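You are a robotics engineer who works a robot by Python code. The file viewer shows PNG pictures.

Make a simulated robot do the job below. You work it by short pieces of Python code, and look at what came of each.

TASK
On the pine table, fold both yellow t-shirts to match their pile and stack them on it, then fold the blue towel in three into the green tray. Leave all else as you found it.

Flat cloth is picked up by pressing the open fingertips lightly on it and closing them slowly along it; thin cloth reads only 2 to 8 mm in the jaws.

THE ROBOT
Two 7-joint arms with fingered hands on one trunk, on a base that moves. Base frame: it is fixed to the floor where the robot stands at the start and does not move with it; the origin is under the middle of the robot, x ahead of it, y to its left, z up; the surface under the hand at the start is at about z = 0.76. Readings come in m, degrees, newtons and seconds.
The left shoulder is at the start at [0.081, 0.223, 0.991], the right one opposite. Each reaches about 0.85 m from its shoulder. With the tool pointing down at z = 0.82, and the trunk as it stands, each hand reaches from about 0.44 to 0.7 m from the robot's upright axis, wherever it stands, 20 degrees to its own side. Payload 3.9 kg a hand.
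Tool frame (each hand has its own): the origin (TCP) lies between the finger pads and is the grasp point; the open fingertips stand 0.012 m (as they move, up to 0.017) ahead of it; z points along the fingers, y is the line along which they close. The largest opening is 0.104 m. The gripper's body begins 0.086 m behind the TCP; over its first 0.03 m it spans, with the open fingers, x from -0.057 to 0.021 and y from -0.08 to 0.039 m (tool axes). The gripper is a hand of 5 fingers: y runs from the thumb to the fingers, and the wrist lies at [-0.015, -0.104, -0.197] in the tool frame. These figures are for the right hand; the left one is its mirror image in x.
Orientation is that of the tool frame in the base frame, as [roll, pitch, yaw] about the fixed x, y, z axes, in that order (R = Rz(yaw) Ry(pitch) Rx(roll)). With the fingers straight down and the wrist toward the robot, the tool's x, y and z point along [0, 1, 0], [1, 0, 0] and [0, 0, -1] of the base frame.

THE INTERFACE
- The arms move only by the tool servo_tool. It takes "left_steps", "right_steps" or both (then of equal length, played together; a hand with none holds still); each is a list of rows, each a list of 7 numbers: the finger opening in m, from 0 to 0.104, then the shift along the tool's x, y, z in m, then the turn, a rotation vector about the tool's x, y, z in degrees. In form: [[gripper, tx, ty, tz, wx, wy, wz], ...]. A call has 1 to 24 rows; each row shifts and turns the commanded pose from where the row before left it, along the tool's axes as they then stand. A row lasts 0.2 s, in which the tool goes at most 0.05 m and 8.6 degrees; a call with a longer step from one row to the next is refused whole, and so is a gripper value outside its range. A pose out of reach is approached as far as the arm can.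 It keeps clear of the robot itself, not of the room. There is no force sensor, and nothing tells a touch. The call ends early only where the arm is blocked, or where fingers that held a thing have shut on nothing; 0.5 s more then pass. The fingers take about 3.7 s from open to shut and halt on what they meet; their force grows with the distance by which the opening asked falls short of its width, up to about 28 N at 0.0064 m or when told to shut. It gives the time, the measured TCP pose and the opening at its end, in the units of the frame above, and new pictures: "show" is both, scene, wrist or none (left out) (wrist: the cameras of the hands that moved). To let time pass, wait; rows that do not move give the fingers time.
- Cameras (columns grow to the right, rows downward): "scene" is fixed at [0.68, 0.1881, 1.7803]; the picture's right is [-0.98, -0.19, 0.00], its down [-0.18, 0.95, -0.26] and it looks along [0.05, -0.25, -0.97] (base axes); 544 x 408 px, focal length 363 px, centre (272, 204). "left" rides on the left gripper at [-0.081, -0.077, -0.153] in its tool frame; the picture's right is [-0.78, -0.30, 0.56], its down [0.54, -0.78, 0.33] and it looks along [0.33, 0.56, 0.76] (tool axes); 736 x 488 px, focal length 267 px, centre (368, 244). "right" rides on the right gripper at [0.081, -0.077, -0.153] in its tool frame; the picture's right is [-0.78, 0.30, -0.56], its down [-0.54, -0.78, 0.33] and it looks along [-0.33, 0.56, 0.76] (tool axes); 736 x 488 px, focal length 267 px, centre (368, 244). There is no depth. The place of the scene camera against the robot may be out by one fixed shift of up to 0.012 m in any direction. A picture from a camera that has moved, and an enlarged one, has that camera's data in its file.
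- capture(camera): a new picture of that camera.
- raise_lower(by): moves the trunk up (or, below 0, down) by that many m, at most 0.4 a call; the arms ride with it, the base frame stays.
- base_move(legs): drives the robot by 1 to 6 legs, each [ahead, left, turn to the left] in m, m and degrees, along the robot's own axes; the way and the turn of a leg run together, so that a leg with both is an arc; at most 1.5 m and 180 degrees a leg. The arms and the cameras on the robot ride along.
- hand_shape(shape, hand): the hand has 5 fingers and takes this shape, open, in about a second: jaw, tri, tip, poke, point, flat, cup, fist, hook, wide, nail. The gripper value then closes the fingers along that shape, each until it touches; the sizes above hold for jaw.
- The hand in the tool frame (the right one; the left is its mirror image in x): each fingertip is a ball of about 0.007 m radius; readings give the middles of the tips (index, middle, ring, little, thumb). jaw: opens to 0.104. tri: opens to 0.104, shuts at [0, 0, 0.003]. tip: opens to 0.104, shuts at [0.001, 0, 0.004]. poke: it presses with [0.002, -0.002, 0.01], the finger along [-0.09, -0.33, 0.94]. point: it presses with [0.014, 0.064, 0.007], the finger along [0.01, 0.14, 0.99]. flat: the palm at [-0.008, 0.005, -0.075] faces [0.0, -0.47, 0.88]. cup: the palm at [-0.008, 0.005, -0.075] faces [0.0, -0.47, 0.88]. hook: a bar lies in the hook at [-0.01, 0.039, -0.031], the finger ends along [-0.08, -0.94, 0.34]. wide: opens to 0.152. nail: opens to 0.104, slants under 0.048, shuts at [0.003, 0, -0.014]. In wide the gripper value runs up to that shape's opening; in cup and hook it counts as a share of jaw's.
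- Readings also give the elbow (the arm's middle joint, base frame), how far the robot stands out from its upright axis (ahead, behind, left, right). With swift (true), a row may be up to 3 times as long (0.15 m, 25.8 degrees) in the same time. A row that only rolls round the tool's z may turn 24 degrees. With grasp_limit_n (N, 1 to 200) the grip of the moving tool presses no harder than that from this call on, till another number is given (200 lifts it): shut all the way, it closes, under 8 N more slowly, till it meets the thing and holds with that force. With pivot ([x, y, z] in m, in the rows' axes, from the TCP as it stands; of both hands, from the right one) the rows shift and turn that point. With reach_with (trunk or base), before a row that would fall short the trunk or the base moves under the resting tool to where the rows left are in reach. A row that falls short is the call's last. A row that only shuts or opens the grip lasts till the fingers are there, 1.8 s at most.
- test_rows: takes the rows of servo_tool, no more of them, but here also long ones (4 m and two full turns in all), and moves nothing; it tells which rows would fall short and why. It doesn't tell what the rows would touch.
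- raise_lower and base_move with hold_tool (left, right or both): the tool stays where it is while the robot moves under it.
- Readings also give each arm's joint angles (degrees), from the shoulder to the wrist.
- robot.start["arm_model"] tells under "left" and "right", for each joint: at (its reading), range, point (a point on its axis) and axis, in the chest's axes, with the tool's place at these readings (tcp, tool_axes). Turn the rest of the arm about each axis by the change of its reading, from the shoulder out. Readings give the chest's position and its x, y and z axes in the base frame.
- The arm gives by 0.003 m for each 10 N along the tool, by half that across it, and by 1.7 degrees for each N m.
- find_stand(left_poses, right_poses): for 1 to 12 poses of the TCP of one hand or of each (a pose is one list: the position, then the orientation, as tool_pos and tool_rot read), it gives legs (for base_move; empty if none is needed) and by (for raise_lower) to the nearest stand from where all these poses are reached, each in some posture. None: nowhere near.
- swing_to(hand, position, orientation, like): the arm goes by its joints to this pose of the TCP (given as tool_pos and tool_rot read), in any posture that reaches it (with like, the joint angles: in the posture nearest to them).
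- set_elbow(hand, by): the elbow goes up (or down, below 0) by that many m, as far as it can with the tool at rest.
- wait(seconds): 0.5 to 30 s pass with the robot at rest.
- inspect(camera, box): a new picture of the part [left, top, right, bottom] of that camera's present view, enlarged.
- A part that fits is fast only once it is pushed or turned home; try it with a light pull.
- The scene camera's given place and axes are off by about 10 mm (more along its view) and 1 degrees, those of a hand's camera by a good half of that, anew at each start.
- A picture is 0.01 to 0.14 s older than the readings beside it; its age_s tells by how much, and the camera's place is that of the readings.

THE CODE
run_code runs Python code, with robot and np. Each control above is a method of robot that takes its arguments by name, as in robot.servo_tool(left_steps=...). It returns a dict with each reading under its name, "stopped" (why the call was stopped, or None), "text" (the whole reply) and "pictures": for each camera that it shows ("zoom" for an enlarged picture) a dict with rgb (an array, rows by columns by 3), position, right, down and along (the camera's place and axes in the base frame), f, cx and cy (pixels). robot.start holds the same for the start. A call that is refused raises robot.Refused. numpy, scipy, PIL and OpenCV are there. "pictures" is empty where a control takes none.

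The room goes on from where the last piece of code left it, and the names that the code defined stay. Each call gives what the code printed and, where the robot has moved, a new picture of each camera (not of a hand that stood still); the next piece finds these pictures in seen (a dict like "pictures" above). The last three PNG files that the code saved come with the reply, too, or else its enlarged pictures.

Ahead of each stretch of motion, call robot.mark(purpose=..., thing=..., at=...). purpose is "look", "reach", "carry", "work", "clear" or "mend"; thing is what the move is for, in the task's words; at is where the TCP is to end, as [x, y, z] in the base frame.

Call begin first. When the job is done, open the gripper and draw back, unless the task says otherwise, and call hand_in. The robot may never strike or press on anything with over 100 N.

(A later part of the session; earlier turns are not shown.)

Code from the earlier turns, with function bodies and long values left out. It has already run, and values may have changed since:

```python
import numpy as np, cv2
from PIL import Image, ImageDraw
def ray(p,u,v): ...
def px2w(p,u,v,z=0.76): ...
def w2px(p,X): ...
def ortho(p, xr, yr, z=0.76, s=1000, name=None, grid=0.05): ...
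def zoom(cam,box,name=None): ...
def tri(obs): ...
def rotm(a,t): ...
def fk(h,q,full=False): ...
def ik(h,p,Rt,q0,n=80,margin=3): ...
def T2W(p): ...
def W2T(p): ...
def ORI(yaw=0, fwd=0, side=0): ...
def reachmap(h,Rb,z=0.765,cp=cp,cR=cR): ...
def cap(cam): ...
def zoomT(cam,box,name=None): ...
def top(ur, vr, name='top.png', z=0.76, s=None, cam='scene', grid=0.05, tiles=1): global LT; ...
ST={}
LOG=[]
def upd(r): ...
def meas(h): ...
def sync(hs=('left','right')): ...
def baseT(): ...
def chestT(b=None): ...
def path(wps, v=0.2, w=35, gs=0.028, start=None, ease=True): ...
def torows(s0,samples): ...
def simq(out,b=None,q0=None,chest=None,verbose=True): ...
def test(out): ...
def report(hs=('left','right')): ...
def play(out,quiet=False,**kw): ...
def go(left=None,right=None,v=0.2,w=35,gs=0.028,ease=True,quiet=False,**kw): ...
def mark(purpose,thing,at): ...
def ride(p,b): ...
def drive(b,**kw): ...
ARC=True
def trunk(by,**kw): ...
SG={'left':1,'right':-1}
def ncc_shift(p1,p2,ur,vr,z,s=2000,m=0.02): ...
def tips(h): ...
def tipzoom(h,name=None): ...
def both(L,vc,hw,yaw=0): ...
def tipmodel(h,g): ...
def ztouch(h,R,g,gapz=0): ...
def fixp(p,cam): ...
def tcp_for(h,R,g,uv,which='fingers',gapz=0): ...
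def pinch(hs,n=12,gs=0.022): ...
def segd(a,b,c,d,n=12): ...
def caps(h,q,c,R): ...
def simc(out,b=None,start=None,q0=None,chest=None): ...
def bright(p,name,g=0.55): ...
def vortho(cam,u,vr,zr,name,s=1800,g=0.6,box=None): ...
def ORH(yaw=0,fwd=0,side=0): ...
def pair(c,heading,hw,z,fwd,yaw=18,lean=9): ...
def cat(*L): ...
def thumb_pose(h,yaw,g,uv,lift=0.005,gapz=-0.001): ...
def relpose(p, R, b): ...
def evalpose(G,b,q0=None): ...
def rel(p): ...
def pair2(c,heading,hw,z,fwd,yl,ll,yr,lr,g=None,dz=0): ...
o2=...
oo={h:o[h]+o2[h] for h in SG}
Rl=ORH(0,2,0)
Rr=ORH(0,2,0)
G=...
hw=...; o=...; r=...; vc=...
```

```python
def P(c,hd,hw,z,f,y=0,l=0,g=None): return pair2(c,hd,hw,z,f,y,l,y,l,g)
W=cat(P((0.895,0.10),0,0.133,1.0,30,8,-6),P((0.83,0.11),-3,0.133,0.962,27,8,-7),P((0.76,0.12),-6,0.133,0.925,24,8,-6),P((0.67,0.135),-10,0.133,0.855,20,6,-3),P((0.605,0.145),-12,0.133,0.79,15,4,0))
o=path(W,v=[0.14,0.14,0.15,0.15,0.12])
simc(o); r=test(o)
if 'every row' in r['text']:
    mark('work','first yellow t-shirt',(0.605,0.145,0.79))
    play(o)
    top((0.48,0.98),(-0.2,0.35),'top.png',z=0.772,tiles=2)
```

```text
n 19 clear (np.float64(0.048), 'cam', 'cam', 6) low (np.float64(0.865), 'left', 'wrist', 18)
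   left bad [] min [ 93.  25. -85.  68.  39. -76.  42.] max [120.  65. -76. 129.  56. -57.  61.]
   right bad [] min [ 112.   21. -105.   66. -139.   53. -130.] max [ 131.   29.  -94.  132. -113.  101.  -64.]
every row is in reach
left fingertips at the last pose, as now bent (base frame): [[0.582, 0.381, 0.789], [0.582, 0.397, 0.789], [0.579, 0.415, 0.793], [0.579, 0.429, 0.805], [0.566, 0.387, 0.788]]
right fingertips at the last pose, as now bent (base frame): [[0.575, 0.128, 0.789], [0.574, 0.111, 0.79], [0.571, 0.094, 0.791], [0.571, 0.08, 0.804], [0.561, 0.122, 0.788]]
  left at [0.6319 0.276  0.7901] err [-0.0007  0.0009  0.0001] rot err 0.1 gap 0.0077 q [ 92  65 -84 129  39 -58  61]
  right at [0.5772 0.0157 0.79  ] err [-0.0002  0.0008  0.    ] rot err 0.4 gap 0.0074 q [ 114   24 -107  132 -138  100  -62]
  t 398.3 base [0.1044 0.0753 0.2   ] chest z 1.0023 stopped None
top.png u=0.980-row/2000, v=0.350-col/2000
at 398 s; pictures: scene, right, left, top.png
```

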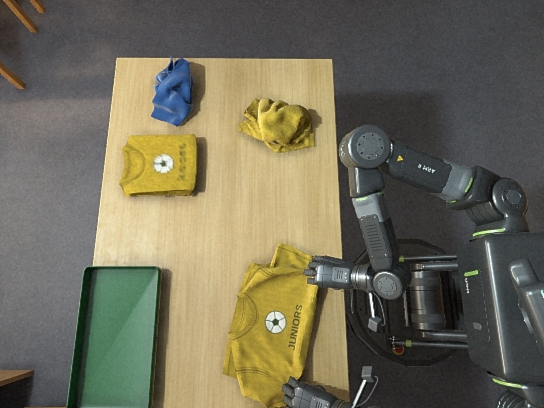

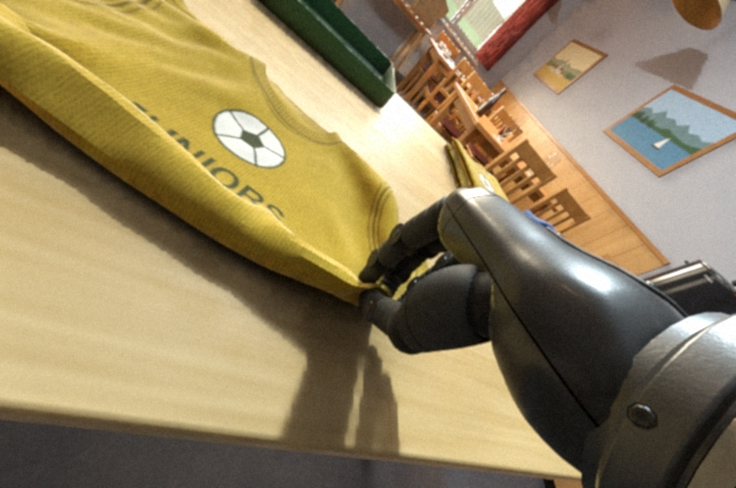

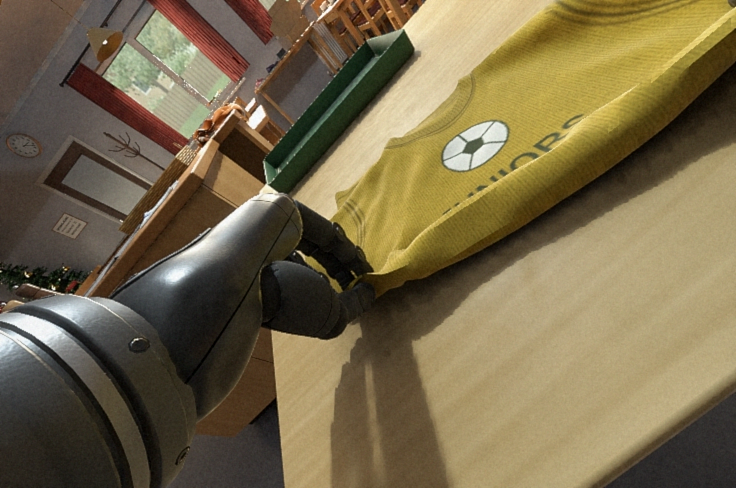

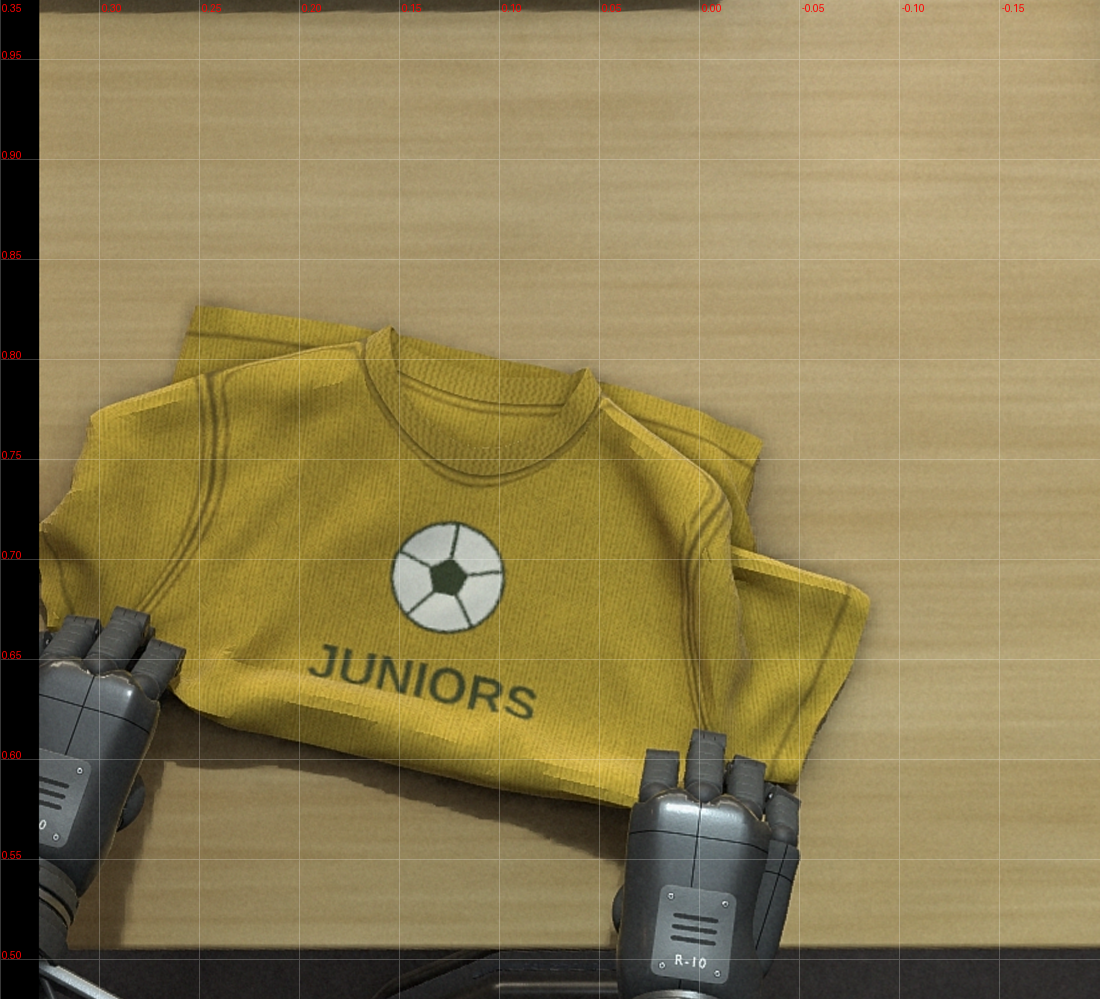

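```python
a=np.array([np.cos(np.radians(-12)),np.sin(np.radians(-12))]); N=np.array([0.605,0.145])
W=cat(P(N-0.008*a,-12,0.133,0.781,13,4,0),P(N-0.016*a,-12,0.133,0.781,10,4,0,0.028),P(N-0.04*a,-12,0.133,0.783,2,4,0,0.028),P(N-0.04*a,-12,0.133,0.83,-2,4,0,0.04),P(N-0.02*a+[0,-0.03],-8,0.125,0.875,0,6,3,0.046))
o=path(W,v=[0.05,0.05,0.06,0.12,0.15])
simc(o); r=test(o)
if 'every row' in r['text']:
    mark('clear','first yellow t-shirt',(0.585,0.12,0.875))
    play(o)
    top((0.48,0.9),(-0.15,0.35),'top.png',z=0.775,tiles=2,grid=0.02)
```

```text
n 14 clear (np.float64(0.071), 'cam', 'cam', 0) low (np.float64(0.86), 'right', 'wrist', 1)
   left bad [] min [ 92.  56. -85. 124.  39. -77.  50.] max [108.  65. -78. 129.  71. -58.  61.]
   right bad [] min [ 112.   24. -107.  128. -138.   89.  -86.] max [ 120.   38.  -90.  132. -111.   99.  -62.]
every row is in reach
left fingertips at the last pose, as now bent (base frame): [[0.558, 0.344, 0.871], [0.557, 0.36, 0.87], [0.554, 0.378, 0.874], [0.558, 0.392, 0.885], [0.543, 0.349, 0.875]]
right fingertips at the last pose, as now bent (base frame): [[0.568, 0.108, 0.871], [0.569, 0.091, 0.871], [0.568, 0.074, 0.872], [0.573, 0.06, 0.885], [0.554, 0.101, 0.875]]
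  left at [0.6023 0.2431 0.875 ] err [-0.0005  0.0002  0.    ] rot err 0.2 gap 0.045 q [110  56 -80 124  72 -77  57]
  right at [ 0.5671 -0.0047  0.8748] err [-0.0009 -0.     -0.0002] rot err 0.2 gap 0.0446 q [ 120   38  -89  129 -111   90  -85]
  t 402.4 base [0.1044 0.0753 0.2   ] chest z 1.0012 stopped None
top.png u=0.900-row/2200, v=0.350-col/2200
at 402 s; pictures: scene, right, left, top.png
```

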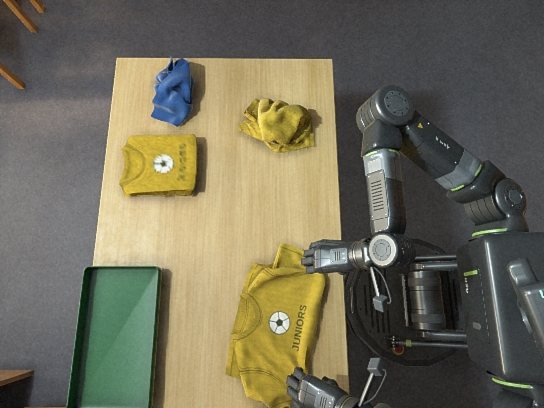

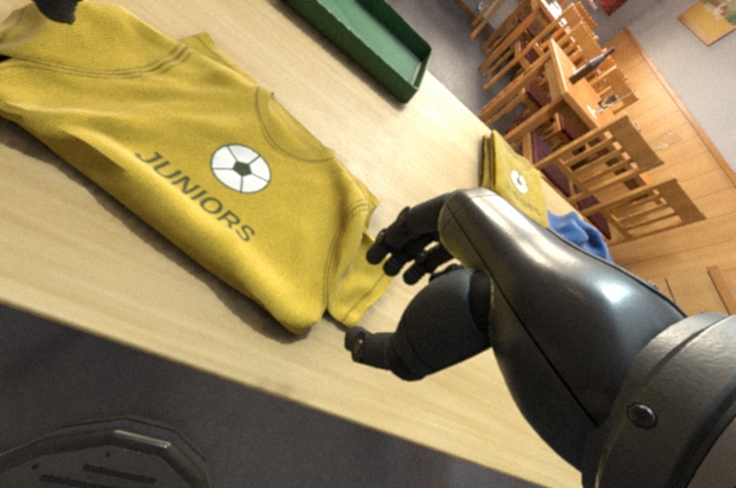

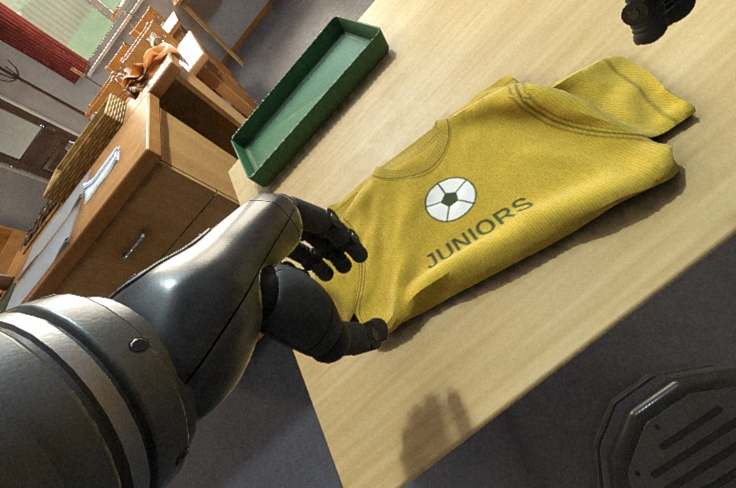

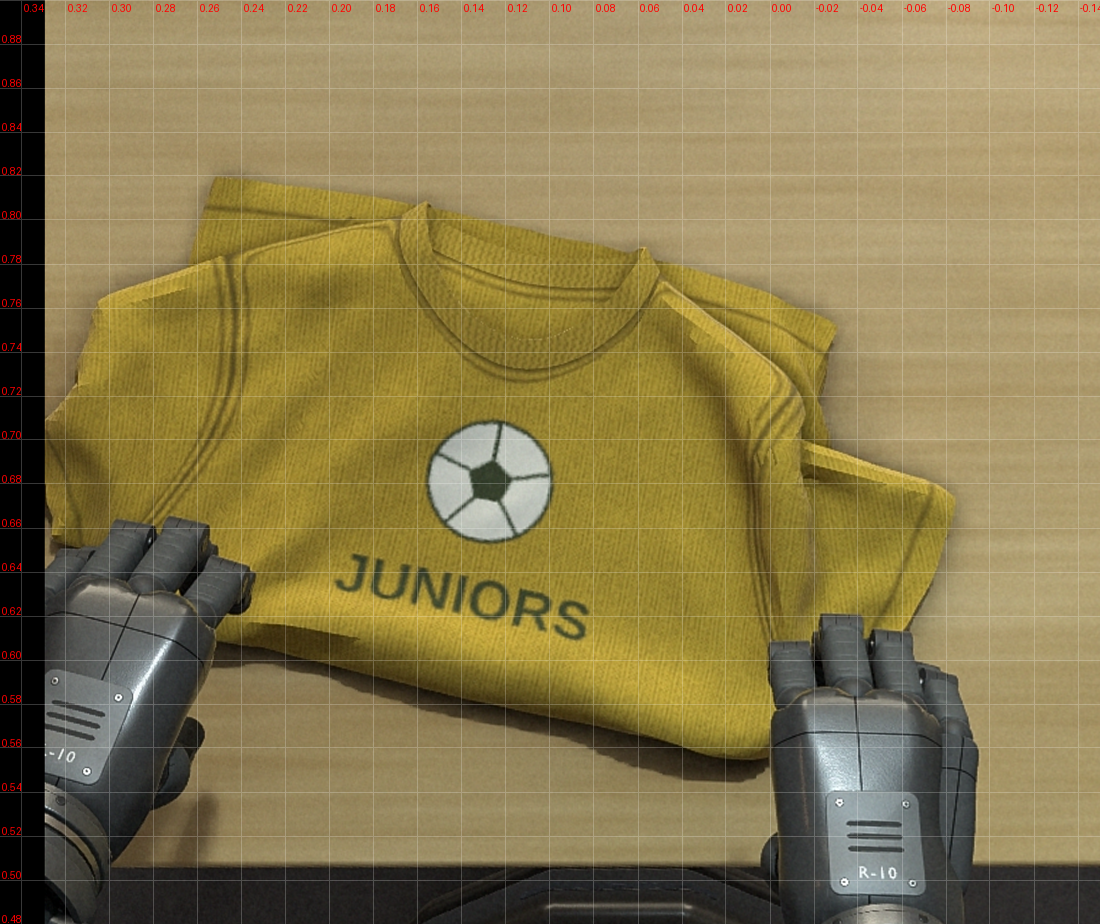

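```python
ball=np.array([0.681,0.127]); th=np.radians(-12); av=np.array([np.cos(th),np.sin(th)]); lv=np.array([-np.sin(th),np.cos(th)])
Rl=ORH(65,3,-12); Rr=ORH(89,1.5,7)
def Ugrasp(ball,av,lv,g=0.046,al=-0.070,ar=0.055,lf=0.087,gz=-0.001):
    return {'left':(tcp_for('left',Rl,g,ball+al*av-lf*lv,'mid',gz),Rl,g),'right':(tcp_for('right',Rr,g,ball+ar*av-lf*lv,'mid',gz),Rr,g)}
G=Ugrasp(ball,av,lv)
for B in [(0.295,-0.41,65),(0.28,-0.44,62),(0.29,-0.42,58)]:
    w,E,q=evalpose(G,B); print(B,np.round(w[0],3),w[1:],{h:round(E[h],4) for h in E},q['left'].round(),q['right'].round())
B=(0.285,-0.425,60)
pre={h:relpose(G[h][0]+np.r_[-SG[h]*0.012*av-0.035*lv,0.12],G[h][1],B) for h in SG}
o=path({h:[(pre[h][0],pre[h][1],0.046)] for h in SG},v=0.2)
simc(o); r=test(o); print(pre['left'][0],pre['right'][0])
if 'every row' in r['text']:
    mark('reach','first yellow t-shirt',G['left'][0])
    play(o); drive(B); report()
    top((0.52,0.84),(-0.1,0.22),'l.png',z=0.775,cam='left',grid=0.02,s=2600)
    top((0.52,0.84),(-0.1,0.22),'r.png',z=0.775,cam='right',grid=0.02,s=2600)
```

```text
(0.295, -0.41, 65) 0.009 ('cam', 'cam') {'left': np.float64(0.0), 'right': np.float64(0.0)} [ 98.  14. -89. 101.  44. -79.  95.] [ 106.   57.  -97.  105. -104.   47. -148.]
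(0.28, -0.44, 62) 0.009 ('cam', 'cam') {'left': np.float64(0.0003), 'right': np.float64(0.0001)} [ 98.  17. -89.  97.  44. -76.  92.] [ 105.   48.  -96.   93.  -99.   46. -155.]
(0.29, -0.42, 58) 0.009 ('cam', 'cam') {'left': np.float64(0.0003), 'right': np.float64(0.0001)} [ 98.  23. -89. 106.  43. -81.  97.] [ 105.   44.  -96.   95. -100.   47. -153.]
n 6 clear (np.float64(0.033), 'cam', 'cam', 5) low (np.float64(0.97), 'left', 'fore', 0)
   left bad [] min [110.  20. -82. 108.  59. -89.  62.] max [112.  53. -80. 123.  70. -78.  96.]
   right bad [] min [ 113.   41.  -89.  101. -112.   62. -156.] max [119.  52. -85. 127. -91.  86. -92.]
every row is in reach
left fingertips at the last pose, as now bent (base frame): [[0.649, 0.17, 0.891], [0.644, 0.186, 0.888], [0.64, 0.203, 0.888], [0.637, 0.219, 0.897], [0.588, 0.159, 0.888]]
right fingertips at the last pose, as now bent (base frame): [[0.709, 0.062, 0.89], [0.72, 0.049, 0.888], [0.731, 0.036, 0.889], [0.742, 0.025, 0.9], [0.668, 0.018, 0.889]]
[0.6392 0.0505 0.8924] [ 0.6857 -0.091   0.8923]
  left at [0.6384 0.0502 0.8922] err [-0.0007 -0.0003 -0.0002] rot err 0.2 gap 0.0451 q [112  20 -82 109  59 -90  96]
  right at [ 0.6848 -0.0915  0.8926] err [-0.0009 -0.0005  0.0003] rot err 0.2 gap 0.0448 q [ 113   52  -84  102  -92   63 -155]
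  t 404.8 base [0.1044 0.0753 0.2   ] chest z 1.0008 stopped None
base [ 0.2887 -0.4241 60.9   ] None
  left at [0.5754 0.0281 0.8922] err [0. 0. 0.] rot err 0.0 gap 0.0451 q [112  20 -82 109  59 -90  96]
  right at [ 0.7215 -0.001   0.8925] err [0. 0. 0.] rot err 0.0 gap 0.0448 q [ 113   52  -84  102  -92   63 -155]
  t 408.1 base [ 0.2887 -0.4241 60.9   ] chest z 1.0007 stopped None
l.png u=0.840-row/2600, v=0.220-col/2600
r.png u=0.840-row/2600, v=0.220-col/2600
at 408 s; pictures: scene, right, left, l.png, r.png
```

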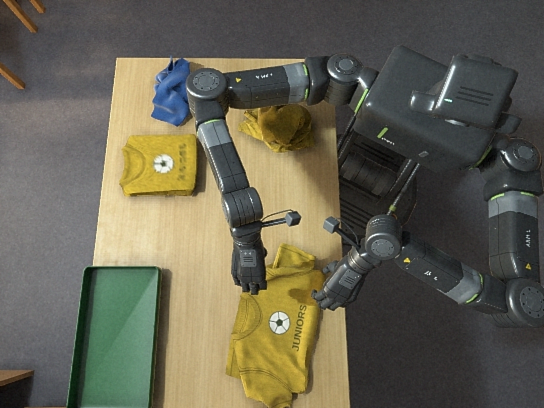

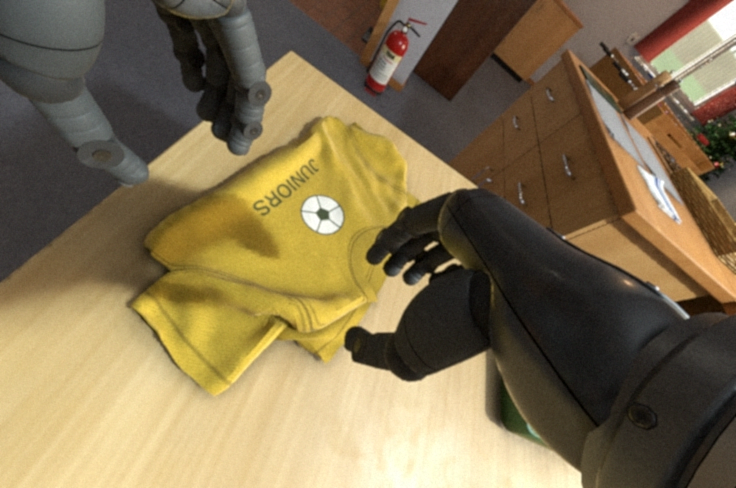

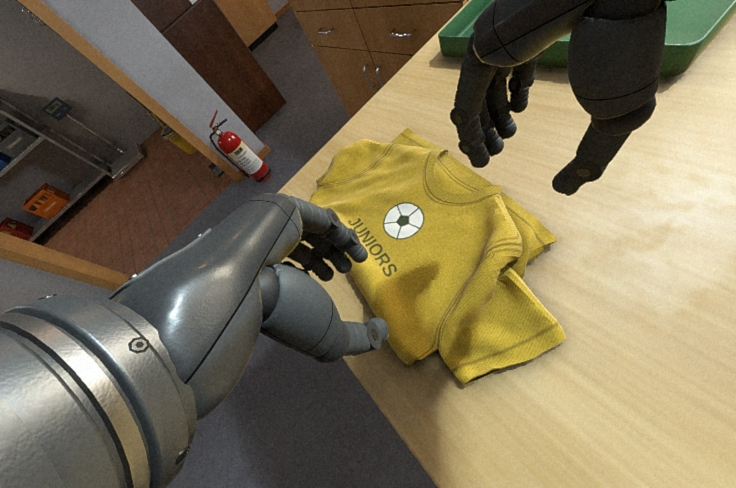

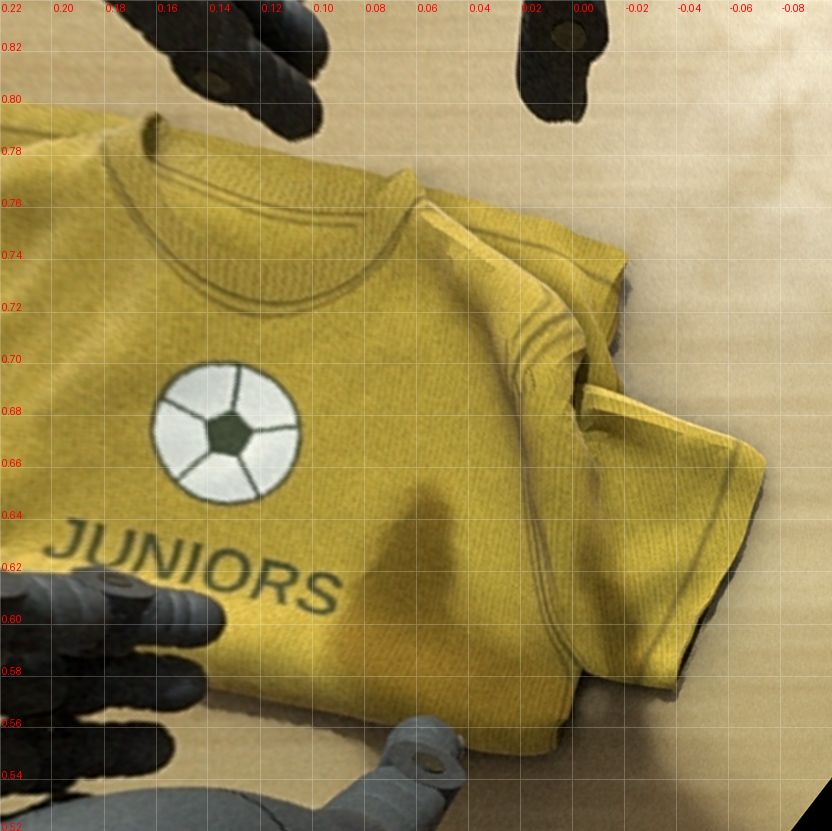

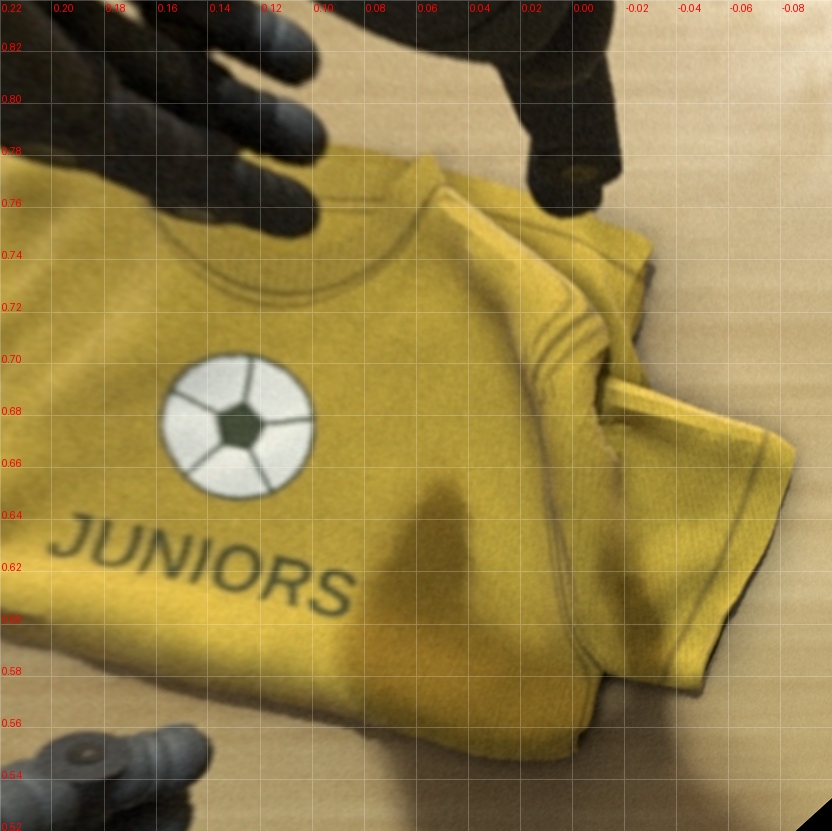

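```python
ball=np.array([0.675,0.130]); g=0.046
G={'left':(tcp_for('left',Rl,g,ball-0.070*av-0.087*lv,'mid',-0.001),Rl,g),'right':(tcp_for('right',Rr,g,ball+0.054*av-0.083*lv,'mid',-0.001),Rr,g)}
for h in SG: print((tipmodel(h,g)@G[h][1].T+G[h][0]).round(3).tolist())
o=path({h:[(G[h][0]+[0,0,0.035],G[h][1],g),G[h]] for h in SG},v=[0.15,0.06])
simc(o); r=test(o)
if 'every row' in r['text']:
    play(o); pinch(['left','right'],n=14)
    tipzoom('left','l.png'); tipzoom('right','r.png')
    top((0.48,0.9),(-0.15,0.35),'top.png',z=0.775,tiles=2,grid=0.02)
```

```text
[[0.607, 0.084, 0.771], [0.593, 0.092, 0.768], [0.577, 0.1, 0.768], [0.563, 0.107, 0.777], [0.576, 0.031, 0.768]]
[[0.705, 0.068, 0.77], [0.721, 0.068, 0.768], [0.738, 0.069, 0.77], [0.754, 0.069, 0.78], [0.71, 0.007, 0.769]]
n 8 clear (np.float64(0.008), 'cam', 'cam', 3) low (np.float64(0.86), 'left', 'wrist', 7)
   left bad [] min [100.  21. -91. 104.  45. -88.  94.] max [110.  21. -83. 108.  57. -78.  96.]
   right bad [] min [ 101.   46.  -90.   97. -103.   50. -155.] max [ 111.   51.  -85.  100.  -93.   61. -152.]
every row is in reach
left fingertips at the last pose, as now bent (base frame): [[0.581, 0.195, 0.771], [0.565, 0.199, 0.768], [0.548, 0.203, 0.768], [0.533, 0.209, 0.777], [0.56, 0.137, 0.768]]
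right fingertips at the last pose, as now bent (base frame): [[0.68, 0.197, 0.77], [0.697, 0.2, 0.768], [0.714, 0.203, 0.769], [0.729, 0.208, 0.78], [0.696, 0.139, 0.769]]
  left at [0.5885 0.0593 0.777 ] err [ 0.0001 -0.0002  0.0046] rot err 0.3 gap 0.0458 q [100  21 -90 104  45 -79  95]
  right at [0.7111 0.0373 0.7752] err [ 0.0005 -0.0003  0.0029] rot err 0.1 gap 0.0459 q [ 100   46  -89   97 -104   51 -152]
  t 410.1 base [ 0.2886 -0.4241 60.8   ] chest z 1.0006 stopped None
  left at [0.5891 0.0604 0.7759] err [0.0006 0.0009 0.0035] rot err 0.5 gap 0.0136 q [100  21 -90 105  44 -79  96]
  right at [0.7105 0.0383 0.7747] err [-0.0001  0.0007  0.0024] rot err 0.3 gap 0.0134 q [ 100   46  -89   97 -104   51 -152]
  t 413.9 base [ 0.2886 -0.4241 60.8   ] chest z 1.0002 stopped None
[[-0.0064, 0.012, 0.0031], [0.011, 0.0135, 0.0031], [-0.0018, -0.0037, -0.001]]
[[0.0062, 0.0129, 0.003], [-0.0115, 0.0132, 0.0026], [0.0014, -0.0058, 0.0006]]
top.png u=0.900-row/2200, v=0.350-col/2200
at 414 s; pictures: scene, right, left, l.png, r.png, top.png
```

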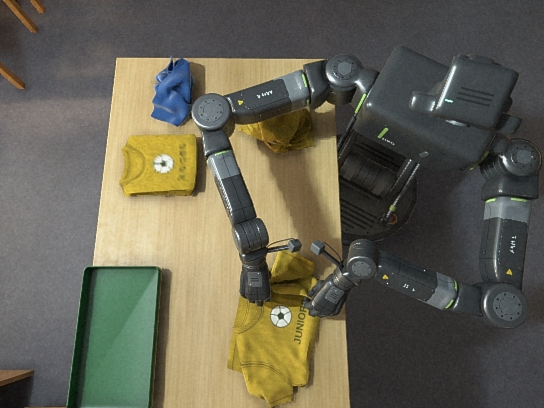

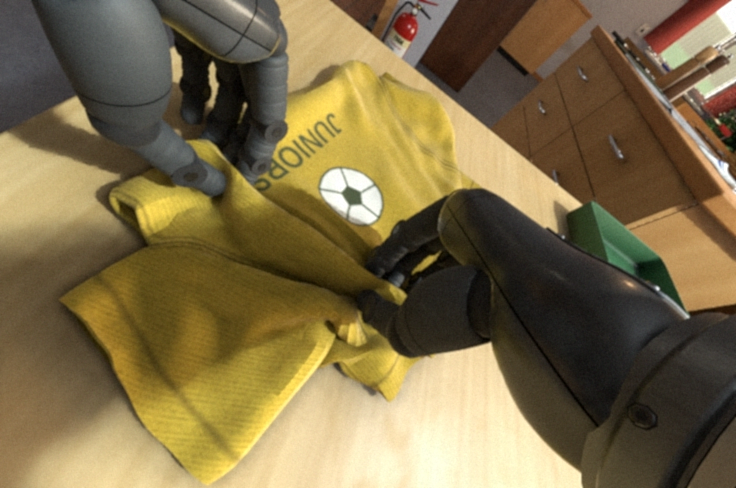

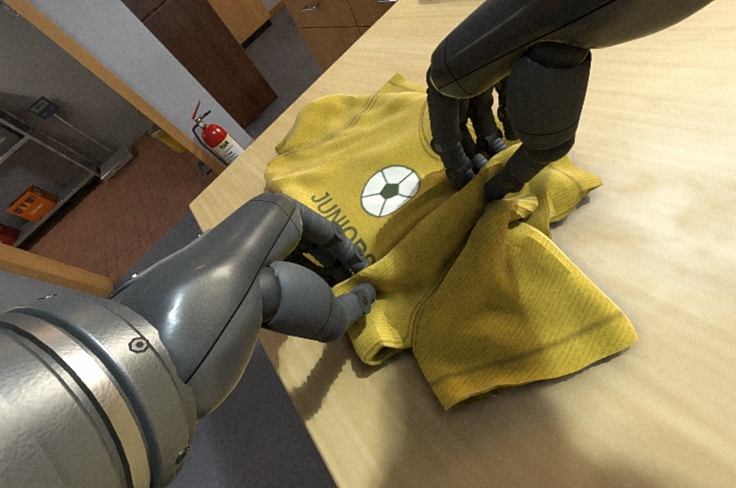

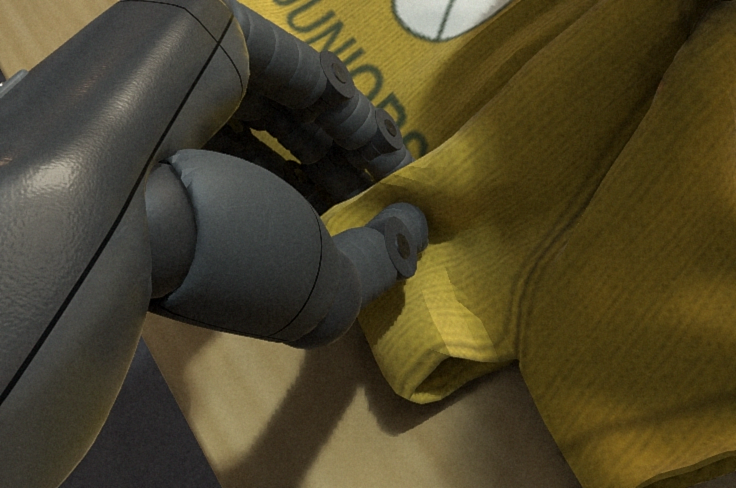

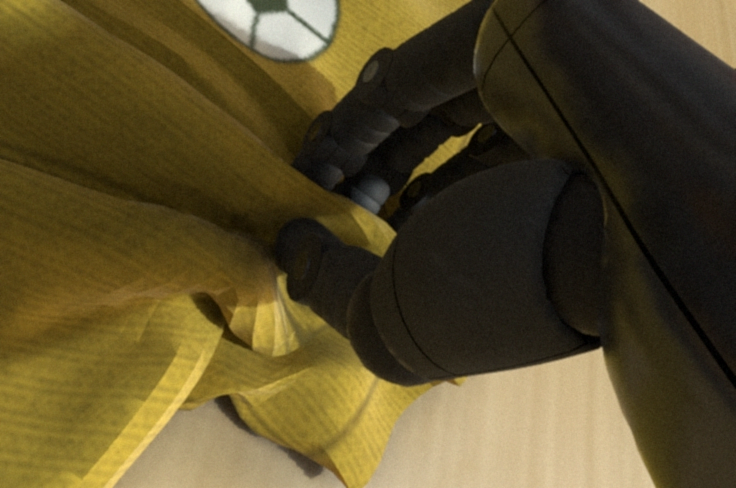

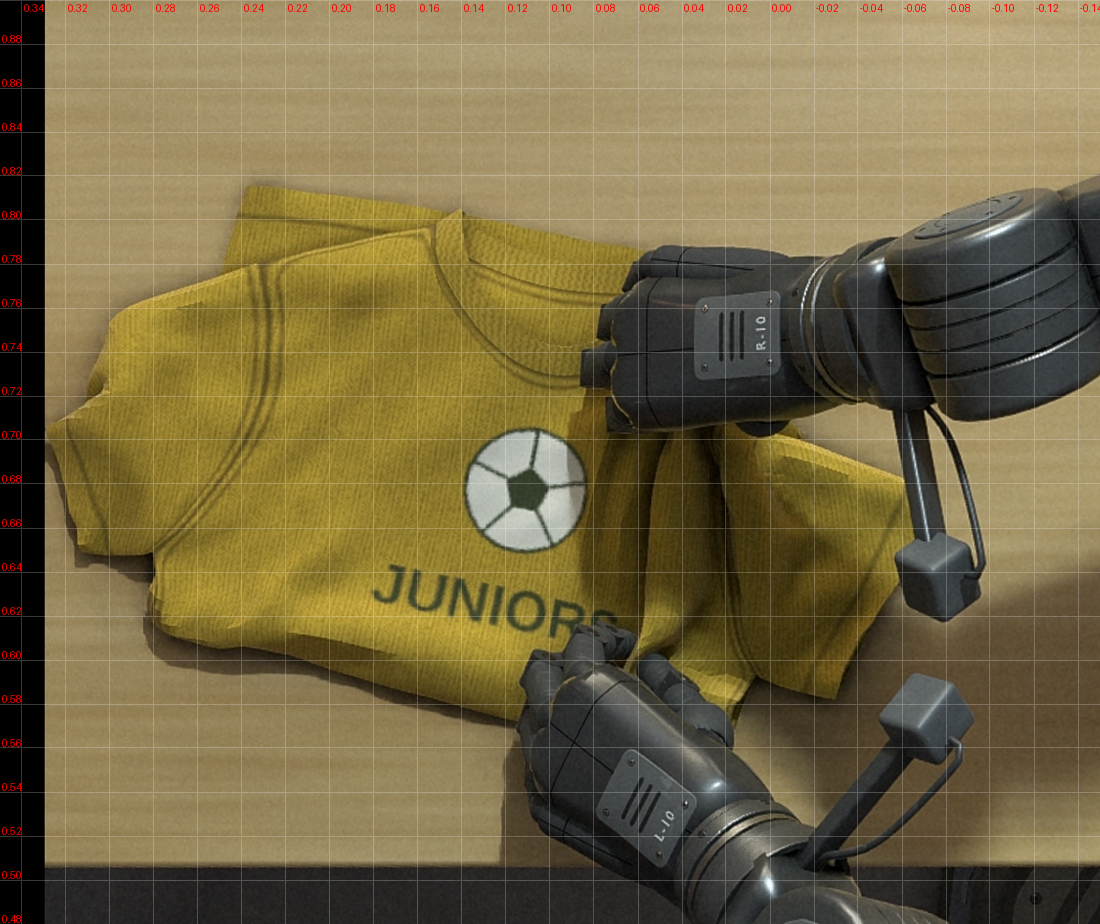

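```python
b=baseT(); hd=b[2]; fw=np.array([np.cos(np.radians(hd)),np.sin(np.radians(hd))])
cen=b[:2]+0.585*fw
Q=lambda c,hd,z,f,hw=0.0625,g=None: pair2(c,hd,hw,z,f,15,11,13,7,g)
W=cat(pair2((0.655,0.07),78,0.062,0.86,3,13,12,11,7),Q((0.65,0.10),75,0.98,9),Q((0.62,0.105),69,1.10,15),Q(cen,hd,1.21,22,0.063))
o=path(W,v=[0.10,0.15,0.16,0.16])
simc(o); r=test(o)
if 'every row' in r['text']:
    mark('carry','first yellow t-shirt',np.r_[cen,1.21])
    play(o)
    p=cap('scene'); c=w2px(p,np.r_[cen,1.0]); zoomT('scene',[c[0]-80,c[1]-60,c[0]+80,c[1]+60],'s.png')
    bright(zoomT('left',[300,130,700,488]),'l.png'); bright(zoomT('right',[36,130,436,488]),'r.png')
```

```text
n 18 clear (np.float64(0.006), 'cam', 'cam', 4) low (np.float64(0.867), 'left', 'wrist', 0)
   left bad [] min [100.  21. -90.  80.  45. -84.  41.] max [136.  26. -65. 104.  77. -78.  95.]
   right bad [] min [ 101.   26.  -88.   79. -103.   51. -156.] max [ 143.   46.  -77.   96.  -94.   80. -135.]
every row is in reach
left fingertips at the last pose, as now bent (base frame): [[0.5, 0.218, 1.212], [0.487, 0.228, 1.211], [0.473, 0.236, 1.212], [0.458, 0.242, 1.223], [0.488, 0.207, 1.209]]
right fingertips at the last pose, as now bent (base frame): [[0.603, 0.184, 1.212], [0.62, 0.184, 1.212], [0.637, 0.179, 1.213], [0.651, 0.174, 1.224], [0.607, 0.167, 1.208]]
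  left at [0.5188 0.1164 1.2096] err [-0.0002 -0.0009 -0.0004] rot err 0.2 gap 0.009 q [136  26 -65  80  77 -85  42]
  right at [0.6288 0.0551 1.2101] err [-0.0002 -0.0008  0.0001] rot err 0.2 gap 0.0062 q [ 144   26  -78   80  -98   80 -135]
  t 418.7 base [ 0.2886 -0.4241 60.8   ] chest z 1.0003 stopped None
at 419 s; pictures: scene, right, left, s.png, l.png, r.png
```

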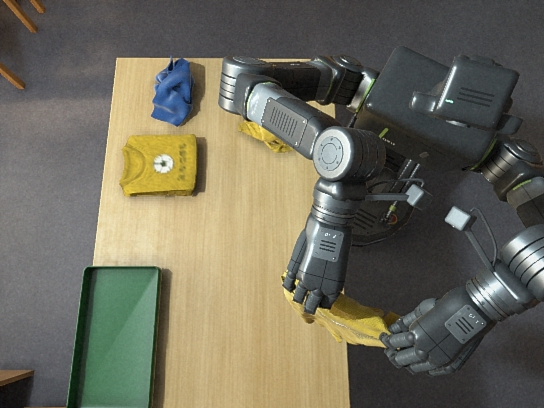

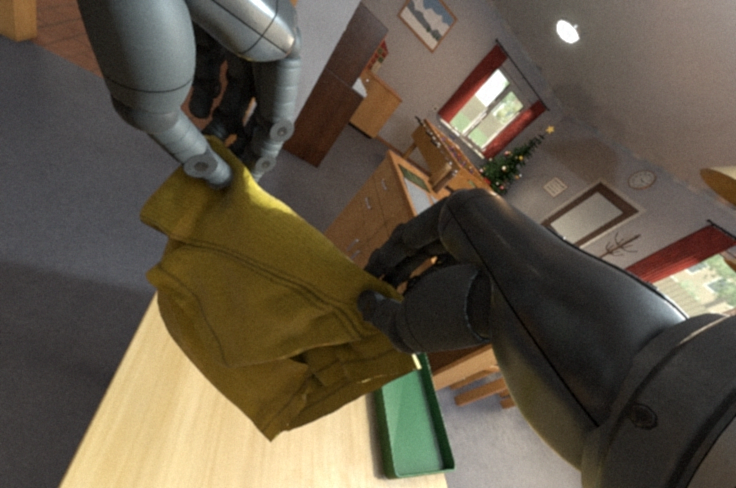

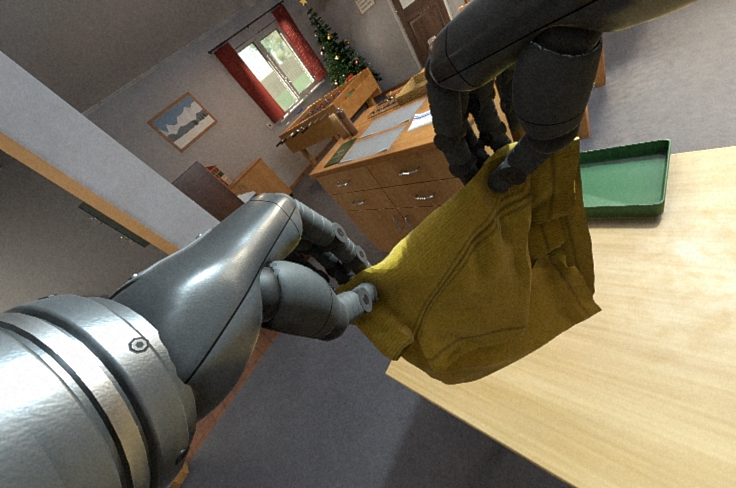

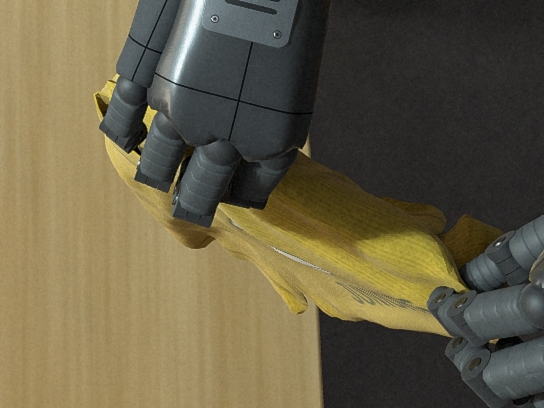

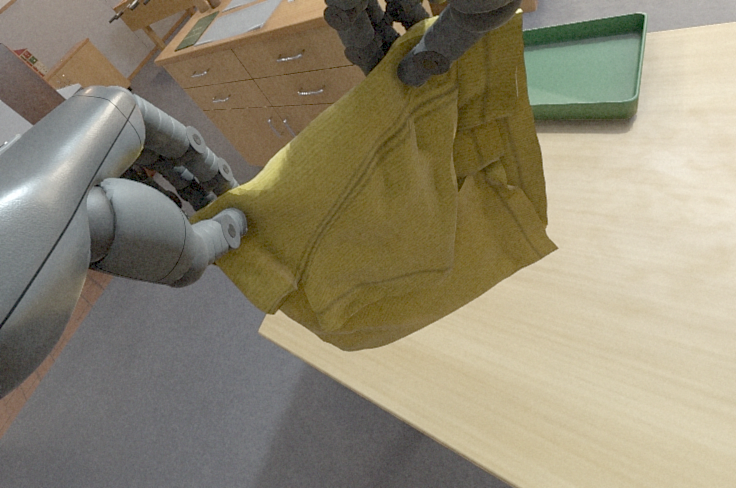

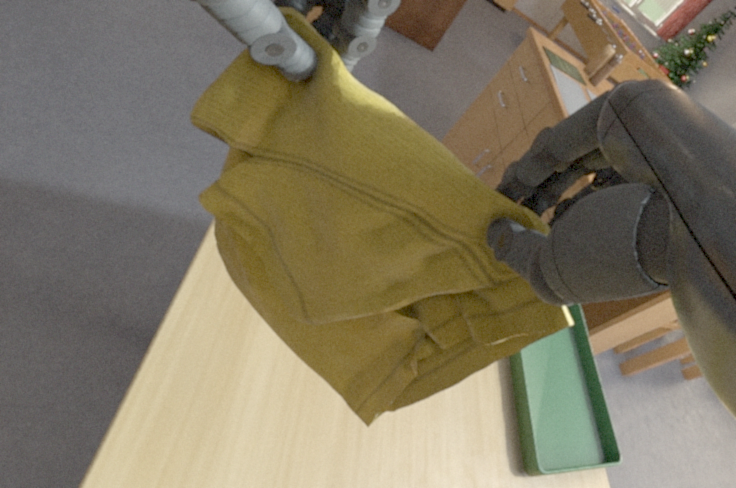

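```python
top((-0.5,2.2),(-2.0,-0.3),'top.png',z=0.0,grid=0.2,s=400)
print({k:v for k,v in ST.items() if 'stand' in k or 'out' in k})
print(ST.keys())
```

```text
top.png u=2.200-row/400, v=-0.300-col/400
{'stands out': [0.63, 0.44, 0.43, 0.42], "left joints allow a turn about the tool's z of": [90.0, -100.0], "right joints allow a turn about the tool's z of": [90.0, -30.0]}
dict_keys(['stopped', 'text', 'time', 'left_tool_pos', 'left_tool_rot', 'left_finger_gap', 'left_shape', 'left_fingertips', 'left_joint angles', 'left_elbow', 'right_tool_pos', 'right_tool_rot', 'right_finger_gap', 'right_shape', 'right_fingertips', 'right_joint angles', 'right_elbow', 'trunk travel left (down, up)', 'robot x, y, heading', 'stands out', 'chest position', 'chest axes', 'arm_model', "left joints allow a turn about the tool's z of", "right joints allow a turn about the tool's z of", 'stopped in row 3 (right hand)', 'cut short'])
at 419 s; pictures: top.png
```

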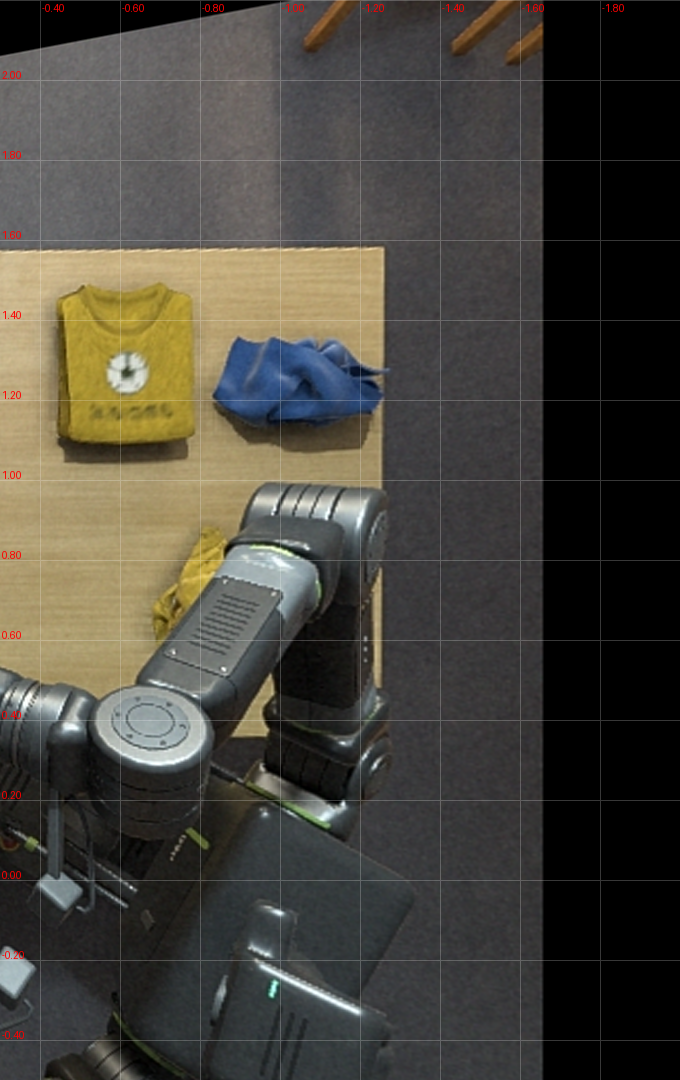

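```python
def drive_n(bs,**kw):
    b0=baseT(); legs=[]
    for b in bs:
        a=np.radians(b0[2]); d=np.array(b[:2])-np.array(b0[:2]); dt=b[2]-b0[2]
        loc=np.array([np.cos(a)*d[0]+np.sin(a)*d[1],-np.sin(a)*d[0]+np.cos(a)*d[1]])
        if abs(dt)>0.01 and ARC:
            t=np.radians(dt); V=np.array([[np.sin(t),-(1-np.cos(t))],[1-np.cos(t),np.sin(t)]])/t; loc=np.linalg.solve(V,loc)
        legs.append([float(loc[0]),float(loc[1]),float(dt)]); b0=b
    r=robot.base_move(legs=legs,**kw); upd(r); LOG.append(r); sync(); print('base',baseT(),r['stopped']); return r
mark('carry','first yellow t-shirt',(1.0,-0.34,1.21))
drive_n([(0.15,-0.71,68),(0.42,-1.0,78),(1.0,-0.94,90)]); report()
top((0.85,1.22),(-0.6,-0.12),'s.png',z=0.80,cam='scene',grid=0.02,s=2200)
p=cap('scene'); c=w2px(p,np.r_[1.0,-0.35,1.05]); zoomT('scene',[c[0]-80,max(0,c[1]-70),c[0]+80,max(0,c[1]-70)+140],'s2.png')
```

```text
base [ 1.0028 -0.9463 89.5   ] None
  left at [ 0.9392 -0.3613  1.2105] err [0. 0. 0.] rot err 0.0 gap 0.0088 q [136  26 -65  80  77 -85  42]
  right at [ 1.0653 -0.3623  1.2107] err [0. 0. 0.] rot err 0.0 gap 0.0062 q [ 144   26  -78   80  -98   80 -135]
  t 426.6 base [ 1.0028 -0.9463 89.5   ] chest z 1.0004 stopped None
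s.png u=1.220-row/2200, v=-0.120-col/2200
at 428 s; pictures: scene, right, left, s.png, s2.png
```

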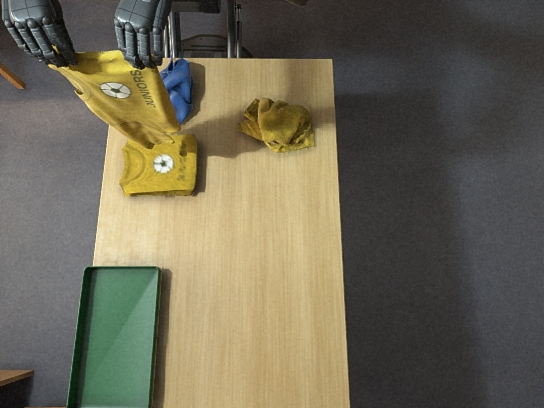

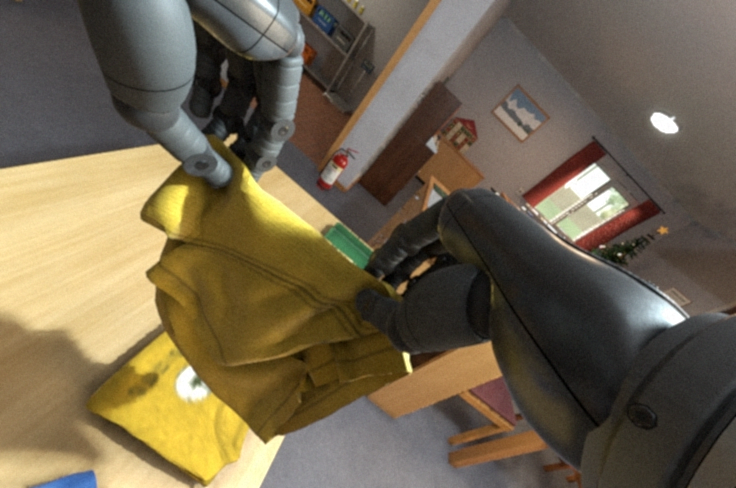

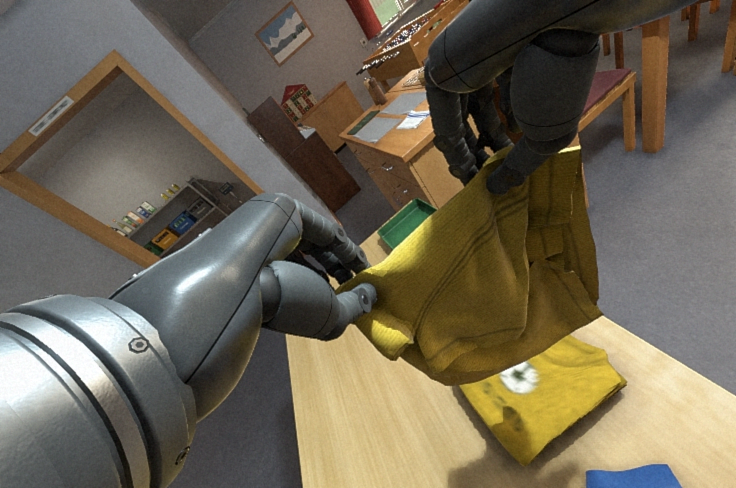

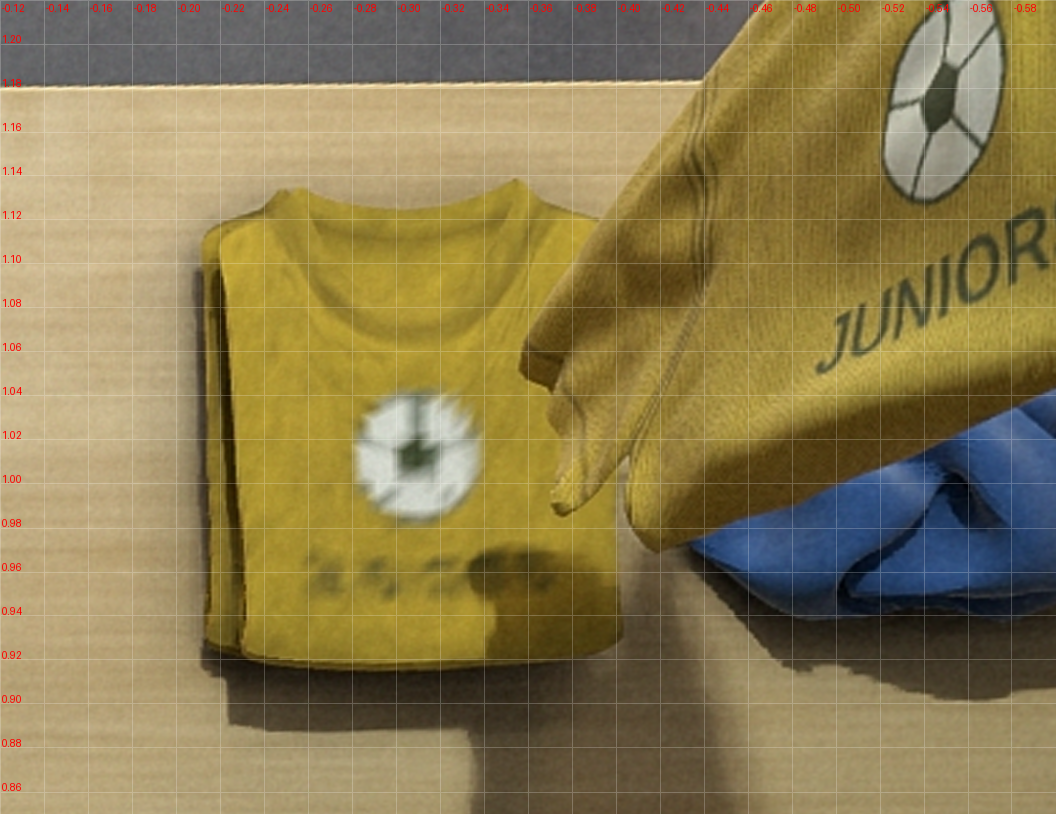

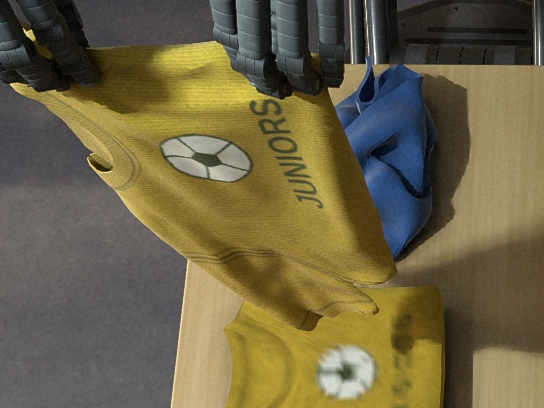

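```python
def northo(cam,v,ur,zr,name,s=2200,g=0.7,box=None,grid=0.02):
    p=zoomT(cam,box) if box else cap(cam)
    H=int((zr[1]-zr[0])*s); W=int((ur[1]-ur[0])*s)
    zs=zr[1]-(np.arange(H)+.5)/s; us=ur[0]+(np.arange(W)+.5)/s
    X=np.stack(np.broadcast_arrays(us[None,:],np.full((1,1),v),zs[:,None]),-1)
    uv=w2px(p,X).astype(np.float32); uv[(X-p['position'])@p['along']<=0]=-10
    im=cv2.remap(np.ascontiguousarray(p['rgb']),uv[...,0]-.5,uv[...,1]-.5,cv2.INTER_CUBIC); im=(255*(im/255.)**g).astype(np.uint8)
    I=Image.fromarray(im).convert('RGBA'); O=Image.new('RGBA',I.size,(0,0,0,0)); d=ImageDraw.Draw(O)
    for x in np.arange(np.ceil(zr[0]/grid-1e-6),zr[1]/grid+1e-6)*grid:
        r=(zr[1]-x)*s; d.line([(0,r),(W,r)],fill=(255,255,255,55)); d.text((2,r-11),'%.2f'%x,fill=(255,0,0,255))
    for y in np.arange(np.ceil(ur[0]/grid-1e-6),ur[1]/grid+1e-6)*grid:
        c=(y-ur[0])*s; d.line([(c,0),(c,H)],fill=(255,255,255,55)); d.text((c+2,2),'%.2f'%y,fill=(255,0,0,255))
    Image.alpha_composite(I,O).convert('RGB').save(name)
northo('scene',-0.348,(0.86,1.18),(0.82,1.25),'s.png',box=[20,30,200,165])
top((0.86,1.2),(-0.48,-0.16),'l.png',z=0.80,cam='left',grid=0.02,s=2200)
top((0.86,1.2),(-0.48,-0.16),'r.png',z=0.80,cam='right',grid=0.02,s=2200)
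```

```text
l.png u=1.200-row/2200, v=-0.160-col/2200
r.png u=1.200-row/2200, v=-0.160-col/2200
at 428 s; pictures: s.png, l.png, r.png
```

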